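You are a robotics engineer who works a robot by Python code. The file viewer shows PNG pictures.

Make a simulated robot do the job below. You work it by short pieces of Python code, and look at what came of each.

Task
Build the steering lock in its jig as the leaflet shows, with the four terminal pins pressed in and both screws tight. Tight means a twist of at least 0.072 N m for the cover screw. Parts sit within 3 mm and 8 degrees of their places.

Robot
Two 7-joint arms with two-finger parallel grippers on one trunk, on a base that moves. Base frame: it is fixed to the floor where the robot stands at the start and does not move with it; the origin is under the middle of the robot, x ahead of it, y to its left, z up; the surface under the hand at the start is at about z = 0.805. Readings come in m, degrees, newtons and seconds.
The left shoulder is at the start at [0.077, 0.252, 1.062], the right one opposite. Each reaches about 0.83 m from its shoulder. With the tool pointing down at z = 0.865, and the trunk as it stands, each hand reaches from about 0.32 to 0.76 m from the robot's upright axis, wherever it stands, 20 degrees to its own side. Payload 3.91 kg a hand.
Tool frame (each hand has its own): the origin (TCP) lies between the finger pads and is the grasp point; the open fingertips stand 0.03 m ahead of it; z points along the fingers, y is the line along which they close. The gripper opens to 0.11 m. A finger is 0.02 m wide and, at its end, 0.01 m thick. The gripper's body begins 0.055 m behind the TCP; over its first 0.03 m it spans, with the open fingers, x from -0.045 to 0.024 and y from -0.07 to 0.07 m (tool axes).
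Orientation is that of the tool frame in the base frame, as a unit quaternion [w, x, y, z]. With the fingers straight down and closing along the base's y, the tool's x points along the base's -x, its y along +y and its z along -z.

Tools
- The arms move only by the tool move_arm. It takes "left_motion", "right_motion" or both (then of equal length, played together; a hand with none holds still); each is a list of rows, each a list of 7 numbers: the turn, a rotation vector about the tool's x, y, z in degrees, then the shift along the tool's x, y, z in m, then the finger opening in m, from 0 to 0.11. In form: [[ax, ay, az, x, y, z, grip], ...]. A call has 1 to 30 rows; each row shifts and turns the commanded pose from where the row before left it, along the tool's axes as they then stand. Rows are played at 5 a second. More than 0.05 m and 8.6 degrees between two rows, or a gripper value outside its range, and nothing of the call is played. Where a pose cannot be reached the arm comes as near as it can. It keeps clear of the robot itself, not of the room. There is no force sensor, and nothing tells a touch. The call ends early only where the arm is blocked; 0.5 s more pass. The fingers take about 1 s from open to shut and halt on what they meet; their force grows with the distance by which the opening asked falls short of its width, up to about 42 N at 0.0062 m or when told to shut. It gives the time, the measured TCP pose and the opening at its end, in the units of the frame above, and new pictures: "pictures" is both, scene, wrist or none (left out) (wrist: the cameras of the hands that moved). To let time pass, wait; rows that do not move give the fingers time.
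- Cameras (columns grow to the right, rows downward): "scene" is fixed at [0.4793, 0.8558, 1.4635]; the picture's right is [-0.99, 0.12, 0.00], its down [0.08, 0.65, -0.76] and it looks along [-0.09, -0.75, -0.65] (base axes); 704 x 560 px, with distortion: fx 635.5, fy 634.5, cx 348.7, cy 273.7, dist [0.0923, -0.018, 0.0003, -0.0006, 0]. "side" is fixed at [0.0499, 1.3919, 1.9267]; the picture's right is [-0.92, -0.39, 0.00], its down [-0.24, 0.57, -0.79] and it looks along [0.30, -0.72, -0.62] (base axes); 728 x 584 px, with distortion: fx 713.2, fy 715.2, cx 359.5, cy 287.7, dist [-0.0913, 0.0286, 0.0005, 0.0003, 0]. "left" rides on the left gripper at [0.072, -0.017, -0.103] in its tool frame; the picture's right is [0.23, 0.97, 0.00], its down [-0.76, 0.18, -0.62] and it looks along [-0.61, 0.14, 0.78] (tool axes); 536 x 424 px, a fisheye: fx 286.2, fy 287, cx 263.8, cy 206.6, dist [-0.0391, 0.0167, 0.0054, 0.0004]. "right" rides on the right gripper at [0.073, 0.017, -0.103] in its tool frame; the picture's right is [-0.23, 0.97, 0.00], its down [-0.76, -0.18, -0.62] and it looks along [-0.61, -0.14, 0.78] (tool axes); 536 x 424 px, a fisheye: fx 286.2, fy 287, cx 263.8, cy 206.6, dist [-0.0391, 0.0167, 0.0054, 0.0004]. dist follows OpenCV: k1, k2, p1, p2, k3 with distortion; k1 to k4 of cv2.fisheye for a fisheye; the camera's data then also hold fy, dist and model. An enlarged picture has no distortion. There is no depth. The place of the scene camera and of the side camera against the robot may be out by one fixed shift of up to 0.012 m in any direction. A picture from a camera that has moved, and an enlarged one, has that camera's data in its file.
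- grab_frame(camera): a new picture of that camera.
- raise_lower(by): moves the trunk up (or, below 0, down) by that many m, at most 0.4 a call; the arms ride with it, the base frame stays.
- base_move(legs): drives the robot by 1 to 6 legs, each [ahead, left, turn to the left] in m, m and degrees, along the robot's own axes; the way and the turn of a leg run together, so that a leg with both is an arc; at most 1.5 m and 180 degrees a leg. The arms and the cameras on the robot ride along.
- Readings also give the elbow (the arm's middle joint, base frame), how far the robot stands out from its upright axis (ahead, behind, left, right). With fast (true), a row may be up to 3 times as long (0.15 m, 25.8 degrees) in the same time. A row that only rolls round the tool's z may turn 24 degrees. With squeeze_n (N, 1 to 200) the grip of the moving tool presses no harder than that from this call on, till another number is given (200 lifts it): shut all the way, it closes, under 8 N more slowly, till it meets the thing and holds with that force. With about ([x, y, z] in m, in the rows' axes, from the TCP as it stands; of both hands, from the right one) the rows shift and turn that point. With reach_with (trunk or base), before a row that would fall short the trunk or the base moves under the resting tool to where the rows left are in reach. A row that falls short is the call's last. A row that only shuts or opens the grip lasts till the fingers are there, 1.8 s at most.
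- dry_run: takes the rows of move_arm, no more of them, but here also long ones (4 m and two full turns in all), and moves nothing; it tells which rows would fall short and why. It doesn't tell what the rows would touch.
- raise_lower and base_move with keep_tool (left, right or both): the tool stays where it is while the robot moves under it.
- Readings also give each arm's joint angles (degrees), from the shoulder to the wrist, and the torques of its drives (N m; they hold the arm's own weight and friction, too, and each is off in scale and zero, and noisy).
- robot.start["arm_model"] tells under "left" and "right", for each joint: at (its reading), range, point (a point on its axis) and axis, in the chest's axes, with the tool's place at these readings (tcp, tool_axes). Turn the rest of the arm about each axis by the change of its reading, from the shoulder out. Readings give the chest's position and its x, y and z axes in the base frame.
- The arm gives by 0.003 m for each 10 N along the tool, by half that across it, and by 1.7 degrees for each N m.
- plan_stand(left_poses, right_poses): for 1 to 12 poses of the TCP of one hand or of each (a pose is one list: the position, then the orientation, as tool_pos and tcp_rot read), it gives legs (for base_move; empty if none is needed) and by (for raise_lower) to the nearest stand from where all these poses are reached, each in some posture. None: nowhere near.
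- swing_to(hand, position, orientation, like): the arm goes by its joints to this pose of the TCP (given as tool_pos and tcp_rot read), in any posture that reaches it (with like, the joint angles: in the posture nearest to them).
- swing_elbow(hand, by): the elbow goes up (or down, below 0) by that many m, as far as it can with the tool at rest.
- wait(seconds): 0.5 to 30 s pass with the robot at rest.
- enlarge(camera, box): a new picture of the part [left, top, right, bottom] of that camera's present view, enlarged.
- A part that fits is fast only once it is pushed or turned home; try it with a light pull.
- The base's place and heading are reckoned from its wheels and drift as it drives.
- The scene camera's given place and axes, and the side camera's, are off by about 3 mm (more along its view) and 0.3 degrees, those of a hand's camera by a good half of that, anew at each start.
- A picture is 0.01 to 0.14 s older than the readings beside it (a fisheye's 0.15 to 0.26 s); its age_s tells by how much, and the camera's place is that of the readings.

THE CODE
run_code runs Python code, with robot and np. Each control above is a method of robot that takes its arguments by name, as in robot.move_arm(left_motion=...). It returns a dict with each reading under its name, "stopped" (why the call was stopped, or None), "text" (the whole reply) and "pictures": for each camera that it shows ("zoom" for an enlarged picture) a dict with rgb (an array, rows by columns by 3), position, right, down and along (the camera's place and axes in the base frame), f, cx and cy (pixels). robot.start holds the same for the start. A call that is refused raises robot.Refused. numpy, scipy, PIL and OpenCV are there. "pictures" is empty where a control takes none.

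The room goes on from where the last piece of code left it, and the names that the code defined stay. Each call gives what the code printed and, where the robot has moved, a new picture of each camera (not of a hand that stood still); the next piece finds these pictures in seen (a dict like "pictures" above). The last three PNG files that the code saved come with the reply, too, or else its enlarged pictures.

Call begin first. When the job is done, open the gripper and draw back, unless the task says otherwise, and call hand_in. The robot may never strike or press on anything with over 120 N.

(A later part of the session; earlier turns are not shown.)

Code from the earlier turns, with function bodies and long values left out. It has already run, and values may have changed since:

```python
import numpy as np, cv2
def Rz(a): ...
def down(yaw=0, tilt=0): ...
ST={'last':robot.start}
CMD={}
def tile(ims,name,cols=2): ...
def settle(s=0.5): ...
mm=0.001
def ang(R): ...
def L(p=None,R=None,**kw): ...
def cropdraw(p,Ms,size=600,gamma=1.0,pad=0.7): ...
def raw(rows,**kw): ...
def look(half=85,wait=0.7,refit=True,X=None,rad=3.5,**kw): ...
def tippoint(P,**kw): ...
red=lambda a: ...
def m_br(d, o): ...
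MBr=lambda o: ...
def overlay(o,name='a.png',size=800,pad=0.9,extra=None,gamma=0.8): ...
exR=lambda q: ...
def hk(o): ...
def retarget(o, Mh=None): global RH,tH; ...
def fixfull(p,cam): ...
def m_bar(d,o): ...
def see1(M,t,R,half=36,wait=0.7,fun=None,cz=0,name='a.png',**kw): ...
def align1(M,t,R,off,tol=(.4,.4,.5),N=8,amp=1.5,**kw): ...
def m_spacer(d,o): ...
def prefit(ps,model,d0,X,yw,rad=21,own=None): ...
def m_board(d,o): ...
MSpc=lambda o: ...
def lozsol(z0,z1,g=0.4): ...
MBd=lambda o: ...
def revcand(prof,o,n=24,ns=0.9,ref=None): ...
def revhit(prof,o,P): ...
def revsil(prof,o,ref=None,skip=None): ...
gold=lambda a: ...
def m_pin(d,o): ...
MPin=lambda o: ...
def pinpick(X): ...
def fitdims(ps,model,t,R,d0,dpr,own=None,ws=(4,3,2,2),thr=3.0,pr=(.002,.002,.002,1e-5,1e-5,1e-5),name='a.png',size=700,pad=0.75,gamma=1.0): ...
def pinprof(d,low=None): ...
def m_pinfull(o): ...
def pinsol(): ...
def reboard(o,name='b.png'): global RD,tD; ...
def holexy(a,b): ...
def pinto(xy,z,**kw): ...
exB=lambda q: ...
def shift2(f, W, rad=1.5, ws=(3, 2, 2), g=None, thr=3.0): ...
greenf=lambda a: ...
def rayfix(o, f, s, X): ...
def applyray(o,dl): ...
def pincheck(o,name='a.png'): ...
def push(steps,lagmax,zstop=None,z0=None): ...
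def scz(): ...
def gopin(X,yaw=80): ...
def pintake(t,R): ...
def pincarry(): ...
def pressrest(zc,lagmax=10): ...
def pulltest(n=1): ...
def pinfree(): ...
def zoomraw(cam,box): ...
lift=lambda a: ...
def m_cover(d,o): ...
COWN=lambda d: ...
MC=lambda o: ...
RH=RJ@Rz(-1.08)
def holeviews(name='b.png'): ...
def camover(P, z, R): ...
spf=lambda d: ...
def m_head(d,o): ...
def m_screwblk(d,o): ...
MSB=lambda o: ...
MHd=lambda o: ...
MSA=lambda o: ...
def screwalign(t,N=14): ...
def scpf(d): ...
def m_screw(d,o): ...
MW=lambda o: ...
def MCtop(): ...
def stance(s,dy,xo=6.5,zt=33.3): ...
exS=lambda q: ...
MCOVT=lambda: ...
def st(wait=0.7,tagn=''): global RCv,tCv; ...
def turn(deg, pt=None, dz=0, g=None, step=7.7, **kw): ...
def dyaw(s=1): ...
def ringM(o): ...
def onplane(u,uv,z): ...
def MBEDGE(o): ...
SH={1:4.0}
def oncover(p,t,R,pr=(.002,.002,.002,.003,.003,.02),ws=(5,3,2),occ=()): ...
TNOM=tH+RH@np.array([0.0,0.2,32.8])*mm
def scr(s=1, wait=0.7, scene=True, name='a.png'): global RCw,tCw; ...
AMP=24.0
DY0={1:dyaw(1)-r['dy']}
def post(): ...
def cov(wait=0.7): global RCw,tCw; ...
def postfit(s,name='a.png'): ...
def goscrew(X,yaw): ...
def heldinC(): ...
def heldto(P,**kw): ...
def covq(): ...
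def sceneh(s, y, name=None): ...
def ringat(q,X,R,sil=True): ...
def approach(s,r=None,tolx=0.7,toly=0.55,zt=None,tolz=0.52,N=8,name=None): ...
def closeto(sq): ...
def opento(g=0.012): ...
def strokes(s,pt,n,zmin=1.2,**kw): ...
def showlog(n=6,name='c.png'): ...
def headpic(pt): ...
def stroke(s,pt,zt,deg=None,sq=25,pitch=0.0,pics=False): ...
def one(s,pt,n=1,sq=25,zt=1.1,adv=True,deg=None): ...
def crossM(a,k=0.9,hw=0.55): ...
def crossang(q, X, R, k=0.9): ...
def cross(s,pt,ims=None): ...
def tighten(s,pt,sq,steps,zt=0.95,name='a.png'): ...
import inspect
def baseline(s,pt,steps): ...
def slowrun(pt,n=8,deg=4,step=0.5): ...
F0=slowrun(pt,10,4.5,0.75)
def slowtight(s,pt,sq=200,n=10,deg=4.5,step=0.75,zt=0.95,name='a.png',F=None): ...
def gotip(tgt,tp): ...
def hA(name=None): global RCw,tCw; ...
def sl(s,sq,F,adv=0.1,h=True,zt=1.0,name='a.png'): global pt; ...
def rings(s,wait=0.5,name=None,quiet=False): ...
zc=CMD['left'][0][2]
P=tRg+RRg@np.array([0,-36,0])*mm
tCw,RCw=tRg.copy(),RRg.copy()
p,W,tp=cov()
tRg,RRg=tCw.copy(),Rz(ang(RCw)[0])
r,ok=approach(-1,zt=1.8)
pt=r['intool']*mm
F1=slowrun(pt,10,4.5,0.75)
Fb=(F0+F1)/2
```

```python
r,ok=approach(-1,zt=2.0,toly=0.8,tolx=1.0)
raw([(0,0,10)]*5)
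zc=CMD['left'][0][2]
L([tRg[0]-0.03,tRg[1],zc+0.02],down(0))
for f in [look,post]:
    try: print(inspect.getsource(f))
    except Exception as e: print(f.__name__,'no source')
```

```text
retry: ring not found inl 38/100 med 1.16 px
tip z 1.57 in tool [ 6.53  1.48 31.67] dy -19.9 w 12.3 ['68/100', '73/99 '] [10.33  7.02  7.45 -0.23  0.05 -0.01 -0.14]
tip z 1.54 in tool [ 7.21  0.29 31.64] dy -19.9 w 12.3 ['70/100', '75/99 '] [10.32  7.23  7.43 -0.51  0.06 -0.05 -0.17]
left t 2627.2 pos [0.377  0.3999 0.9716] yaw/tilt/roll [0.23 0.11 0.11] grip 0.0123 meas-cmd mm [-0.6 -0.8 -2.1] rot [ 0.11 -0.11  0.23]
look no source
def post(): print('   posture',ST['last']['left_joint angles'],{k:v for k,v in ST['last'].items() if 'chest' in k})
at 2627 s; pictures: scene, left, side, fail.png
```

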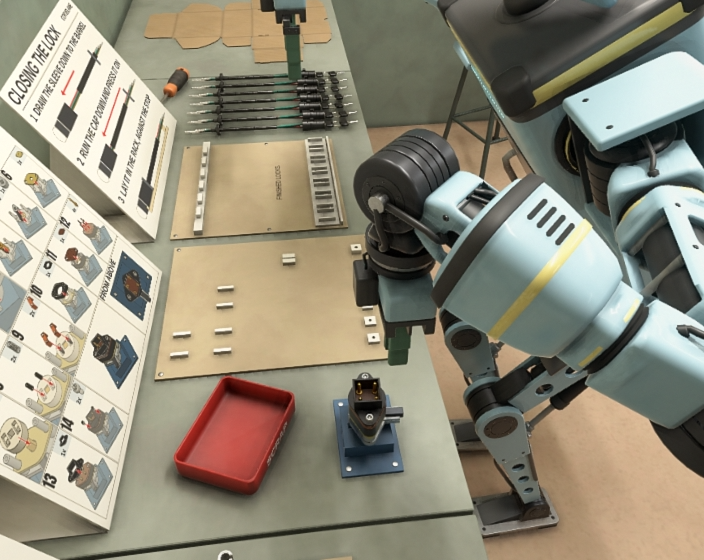

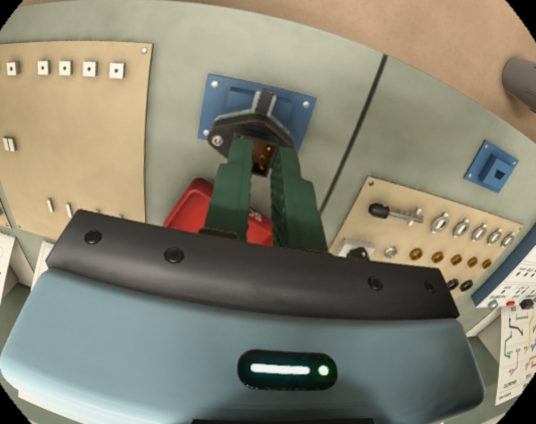

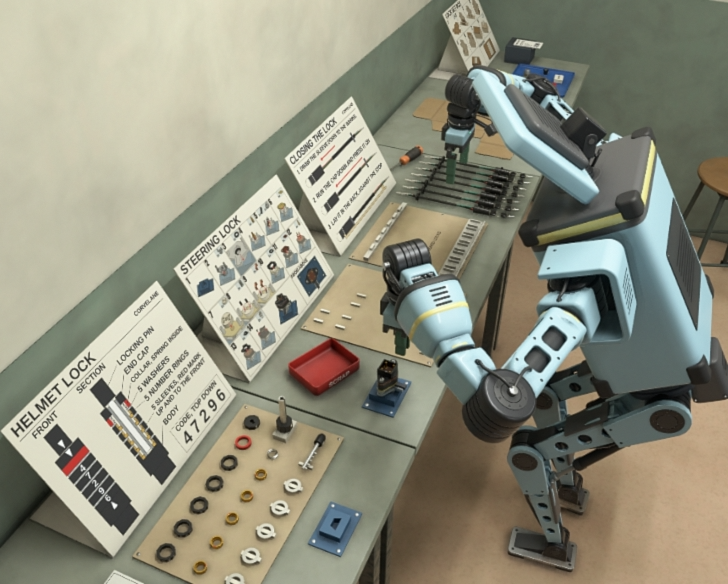

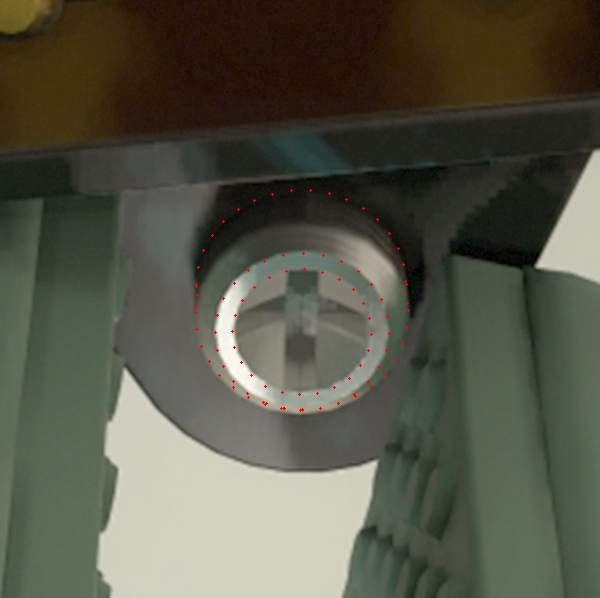

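```python
opento(0.10); settle(1.0)
from PIL import Image
def enl(cam,box,sz=640,g=0.65):
    z=robot.enlarge(camera=cam,box=box)['pictures']['zoom']['rgb']; a=(255*(z/255.)**g).astype(np.uint8); im=Image.fromarray(a); k=sz/max(im.size); return im.resize((int(im.size[0]*k),int(im.size[1]*k)),Image.LANCZOS)
tile([enl('scene',[315,365,425,480]),enl('side',[355,350,420,420]),enl('left',[195,65,325,195])],'a.png',3)
tile([enl('scene',[75,255,175,395],g=1.0),enl('scene',[45,390,145,530],g=1.0),enl('scene',[140,50,215,115],g=0.9)],'b.png',3)
```

```text
at 2629 s; pictures: scene, left, side, a.png, b.png
```

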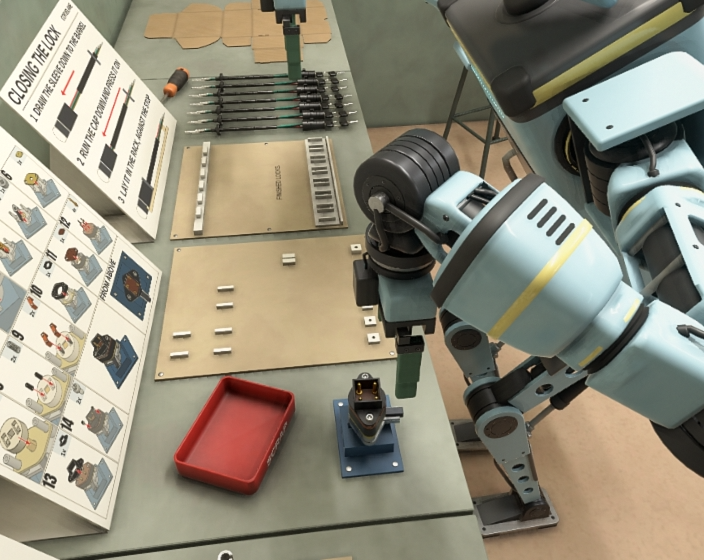

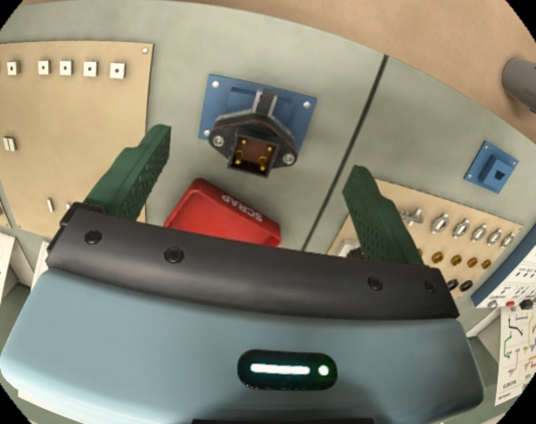

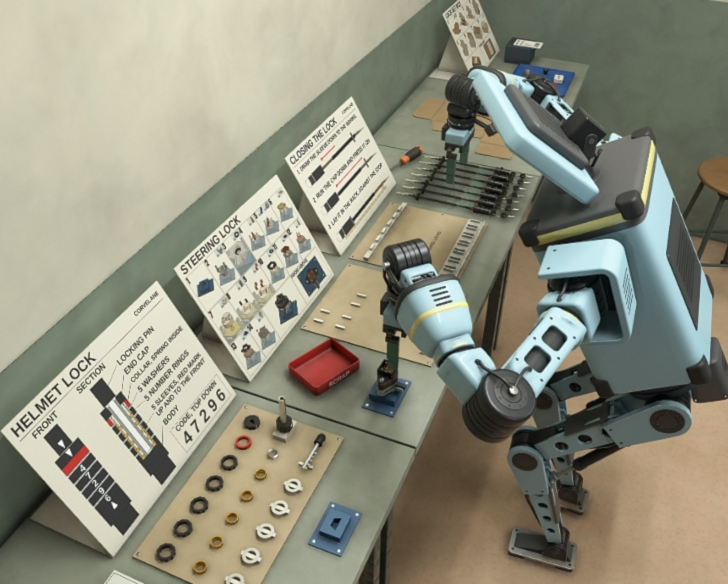

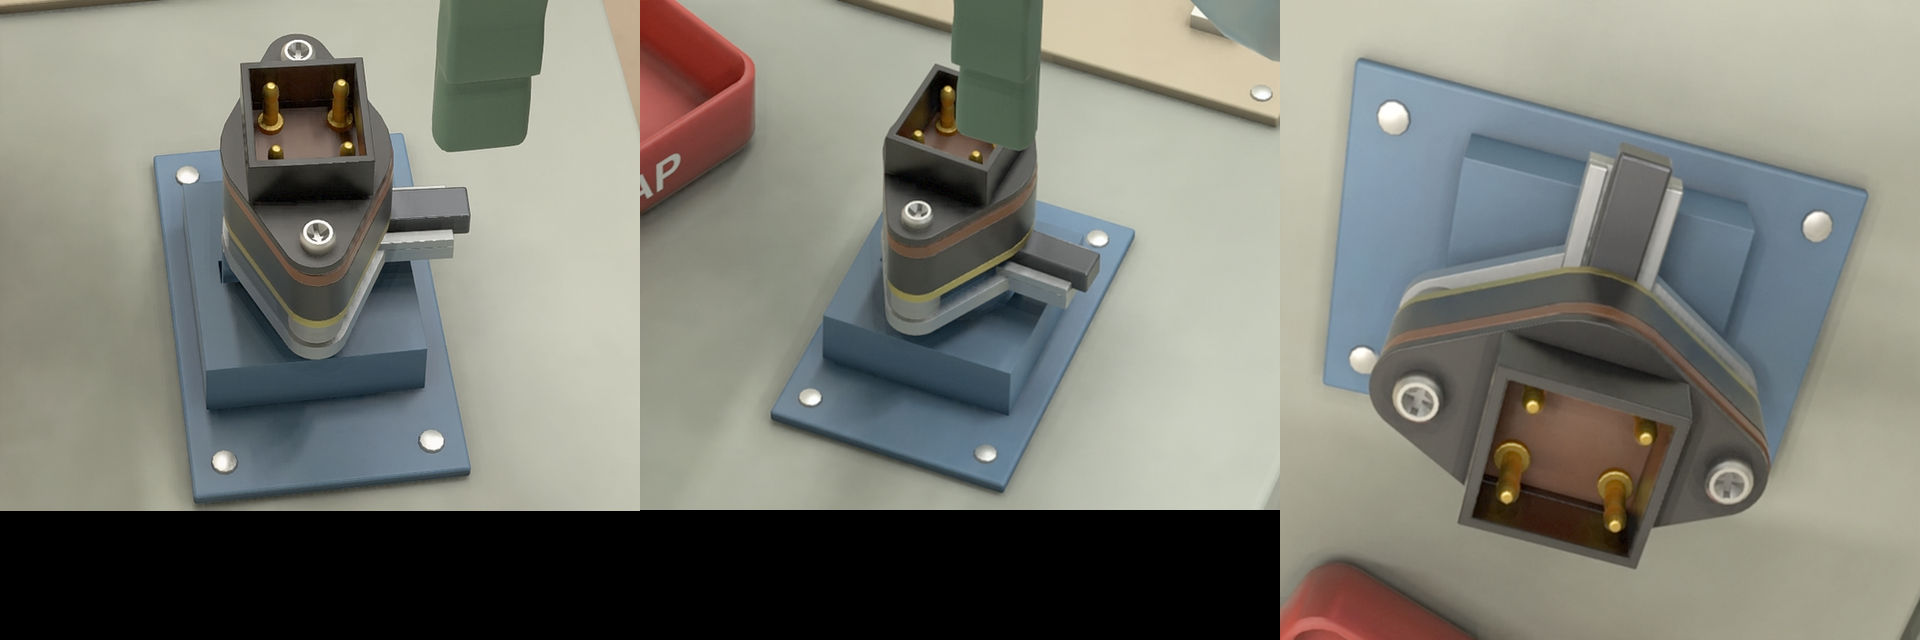

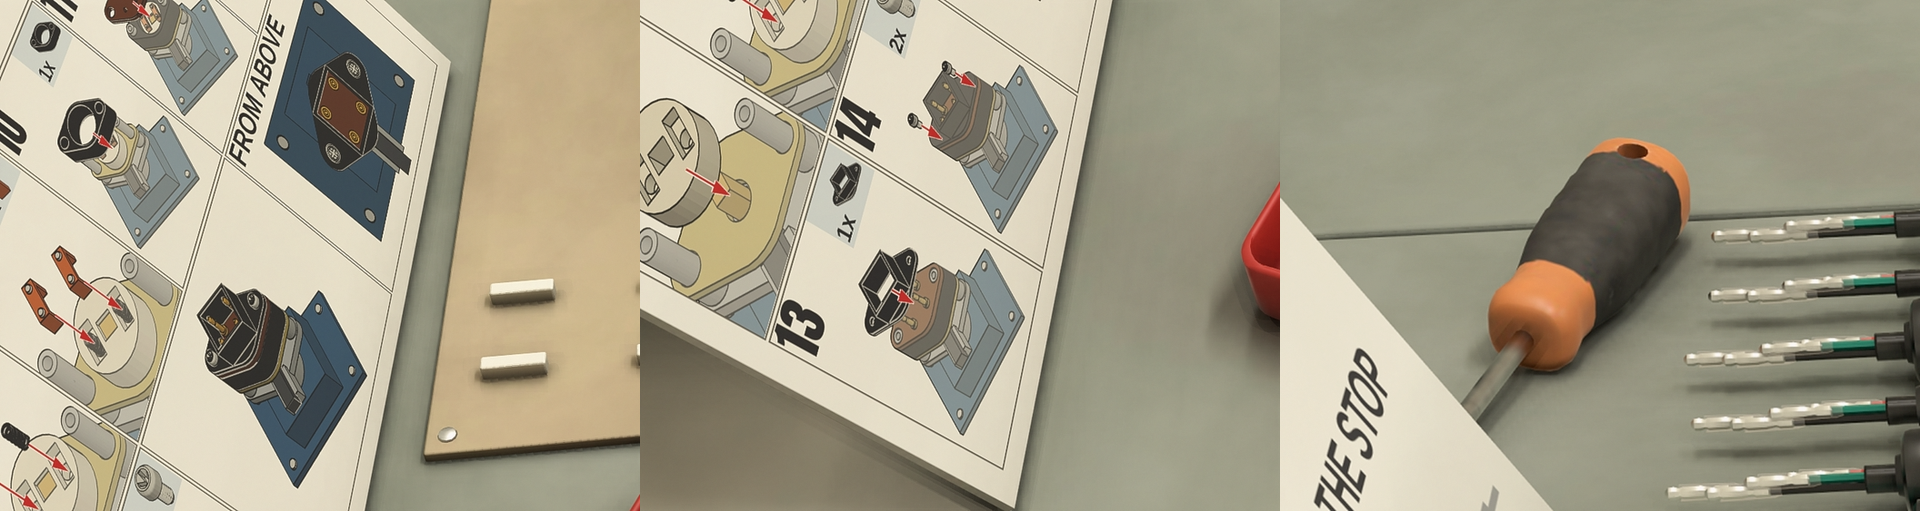

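```python
try:
    o=look(half=100)
except Exception as e: print('look failed',e)
tCw=TNOM.copy(); RCw=Rz(-3.0)
p,W,tp=cov(); print('cover - nominal (mm)',(RH.T@(tCw-TNOM)*1000).round(2),'cover angles',ang(RCw),'housing yaw at start',ang(RH))
for k in ('RJ','tJ','tH','JIG'):
    if k in globals(): print(k, ang(globals()[k]) if k.startswith('R') else np.array(globals()[k]).shape if np.size(globals()[k])>9 else globals()[k])
cropdraw(p,[W],800,0.6,0.6).save('c.png')
```

```text
tip in cover [-29.7   -0.71  69.91] yaw -3.16 inl 114/152 med 0.40 px
cover - nominal (mm) [ 0.04 -0.22  0.92] cover angles [-3.16  0.31  0.22] housing yaw at start [-1.48  0.    0.  ]
RJ [-0.4  0.   0. ]
tH [0.4078 0.3996 0.8395]
at 2631 s; pictures: scene, side, c.png
```

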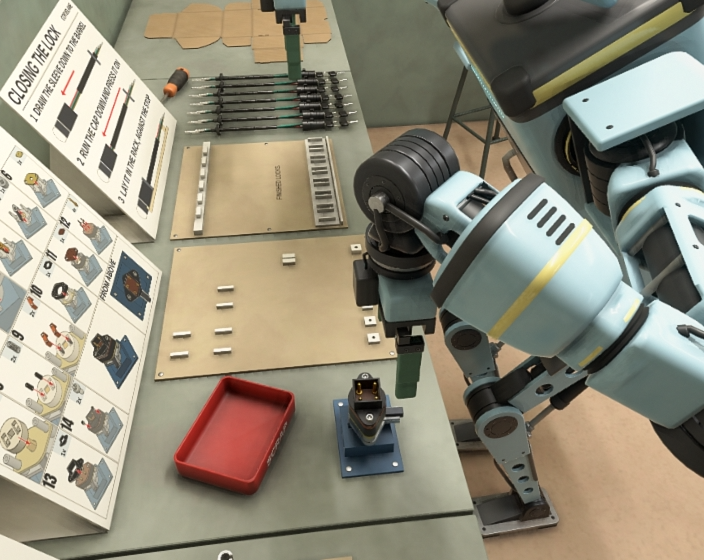

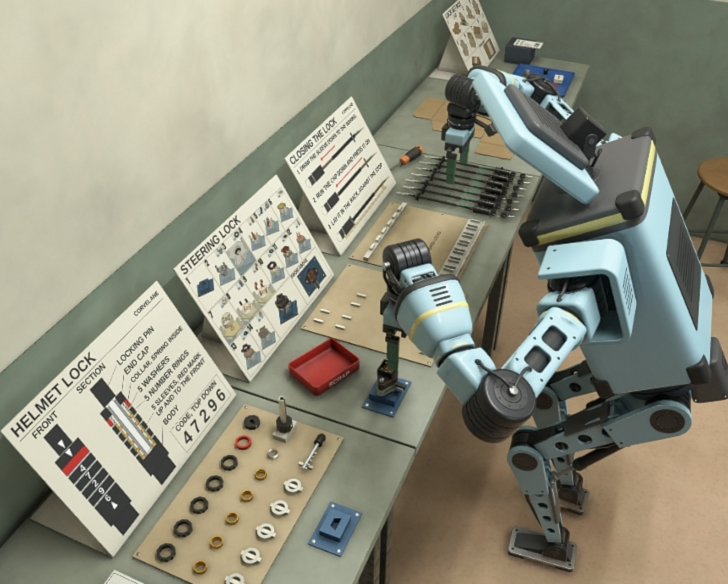

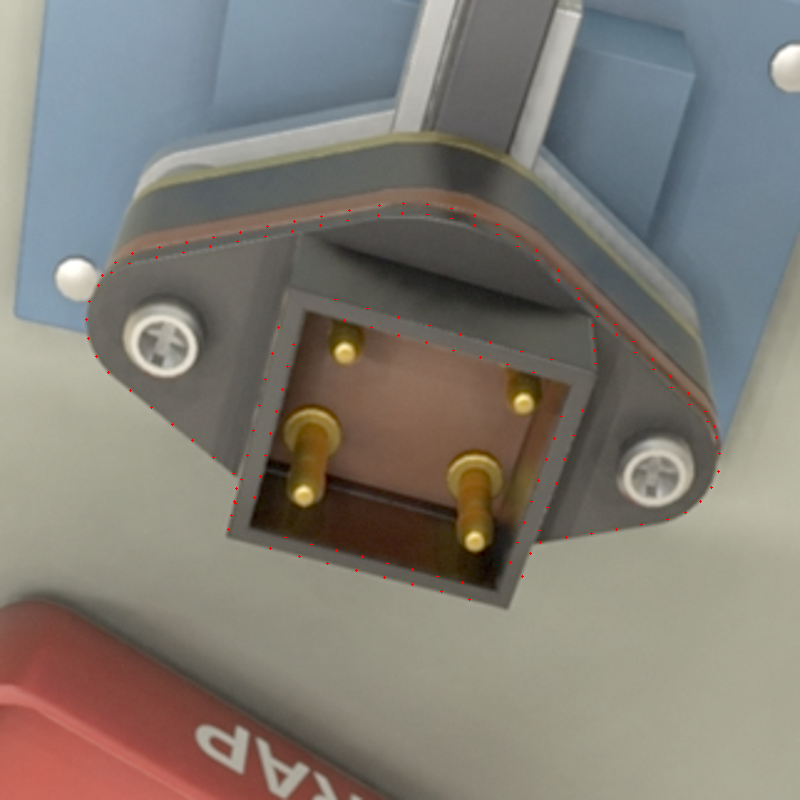

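```python
c=CMD['left'][0]
L([c[0],c[1],1.05],down(0),quiet=True)
L([0.42,0.25,1.07],down(0))
robot.wait(seconds=3)
tile([enl('scene',[315,365,425,480]),enl('side',[355,350,420,420]),enl('side',[280,260,470,420])],'a.png',3)
print(ST['last']['right_grip_width'],ST['last']['right_tool_pos'])
```

```text
left t 2633.2 pos [0.4205 0.2504 1.0682] yaw/tilt/roll [0.23 0.11 0.11] grip 0.1003 meas-cmd mm [ 0.5  0.4 -1.8] rot [ 0.11 -0.11  0.23]
0.11 [0.4511, -0.199, 1.0489]
at 2636 s; pictures: scene, left, side, a.png
```

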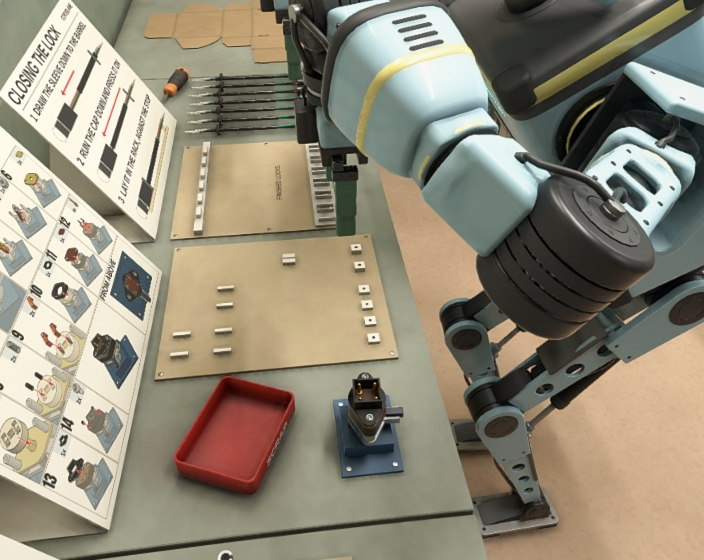

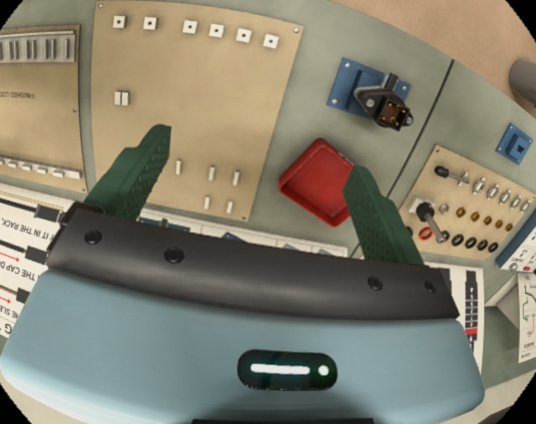

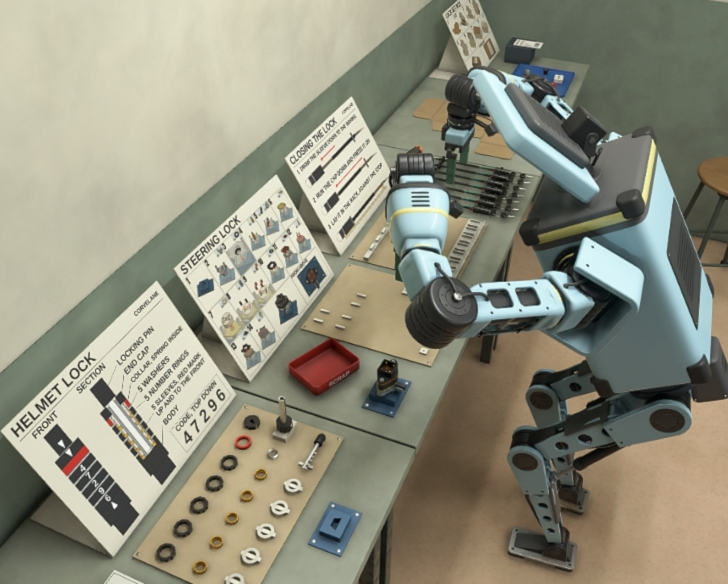

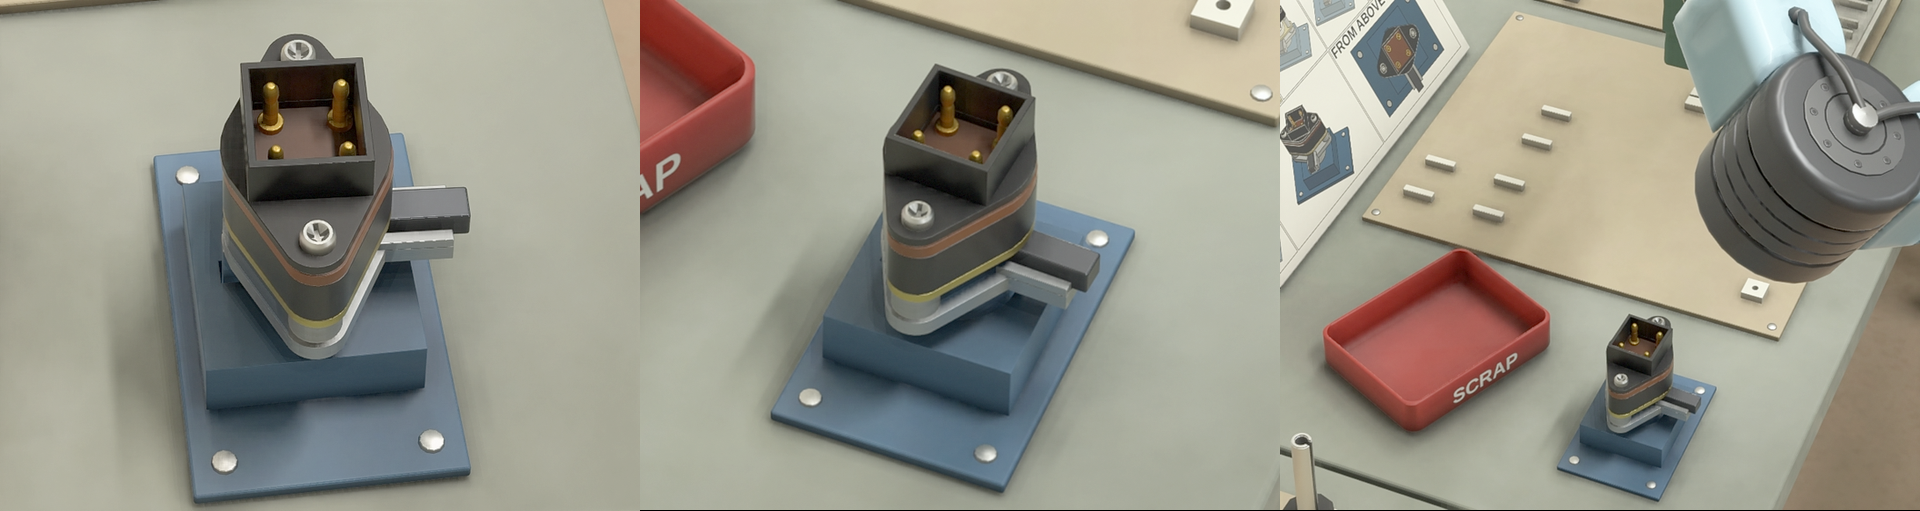

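Request:
hand_in()

```text
Handed in.
```

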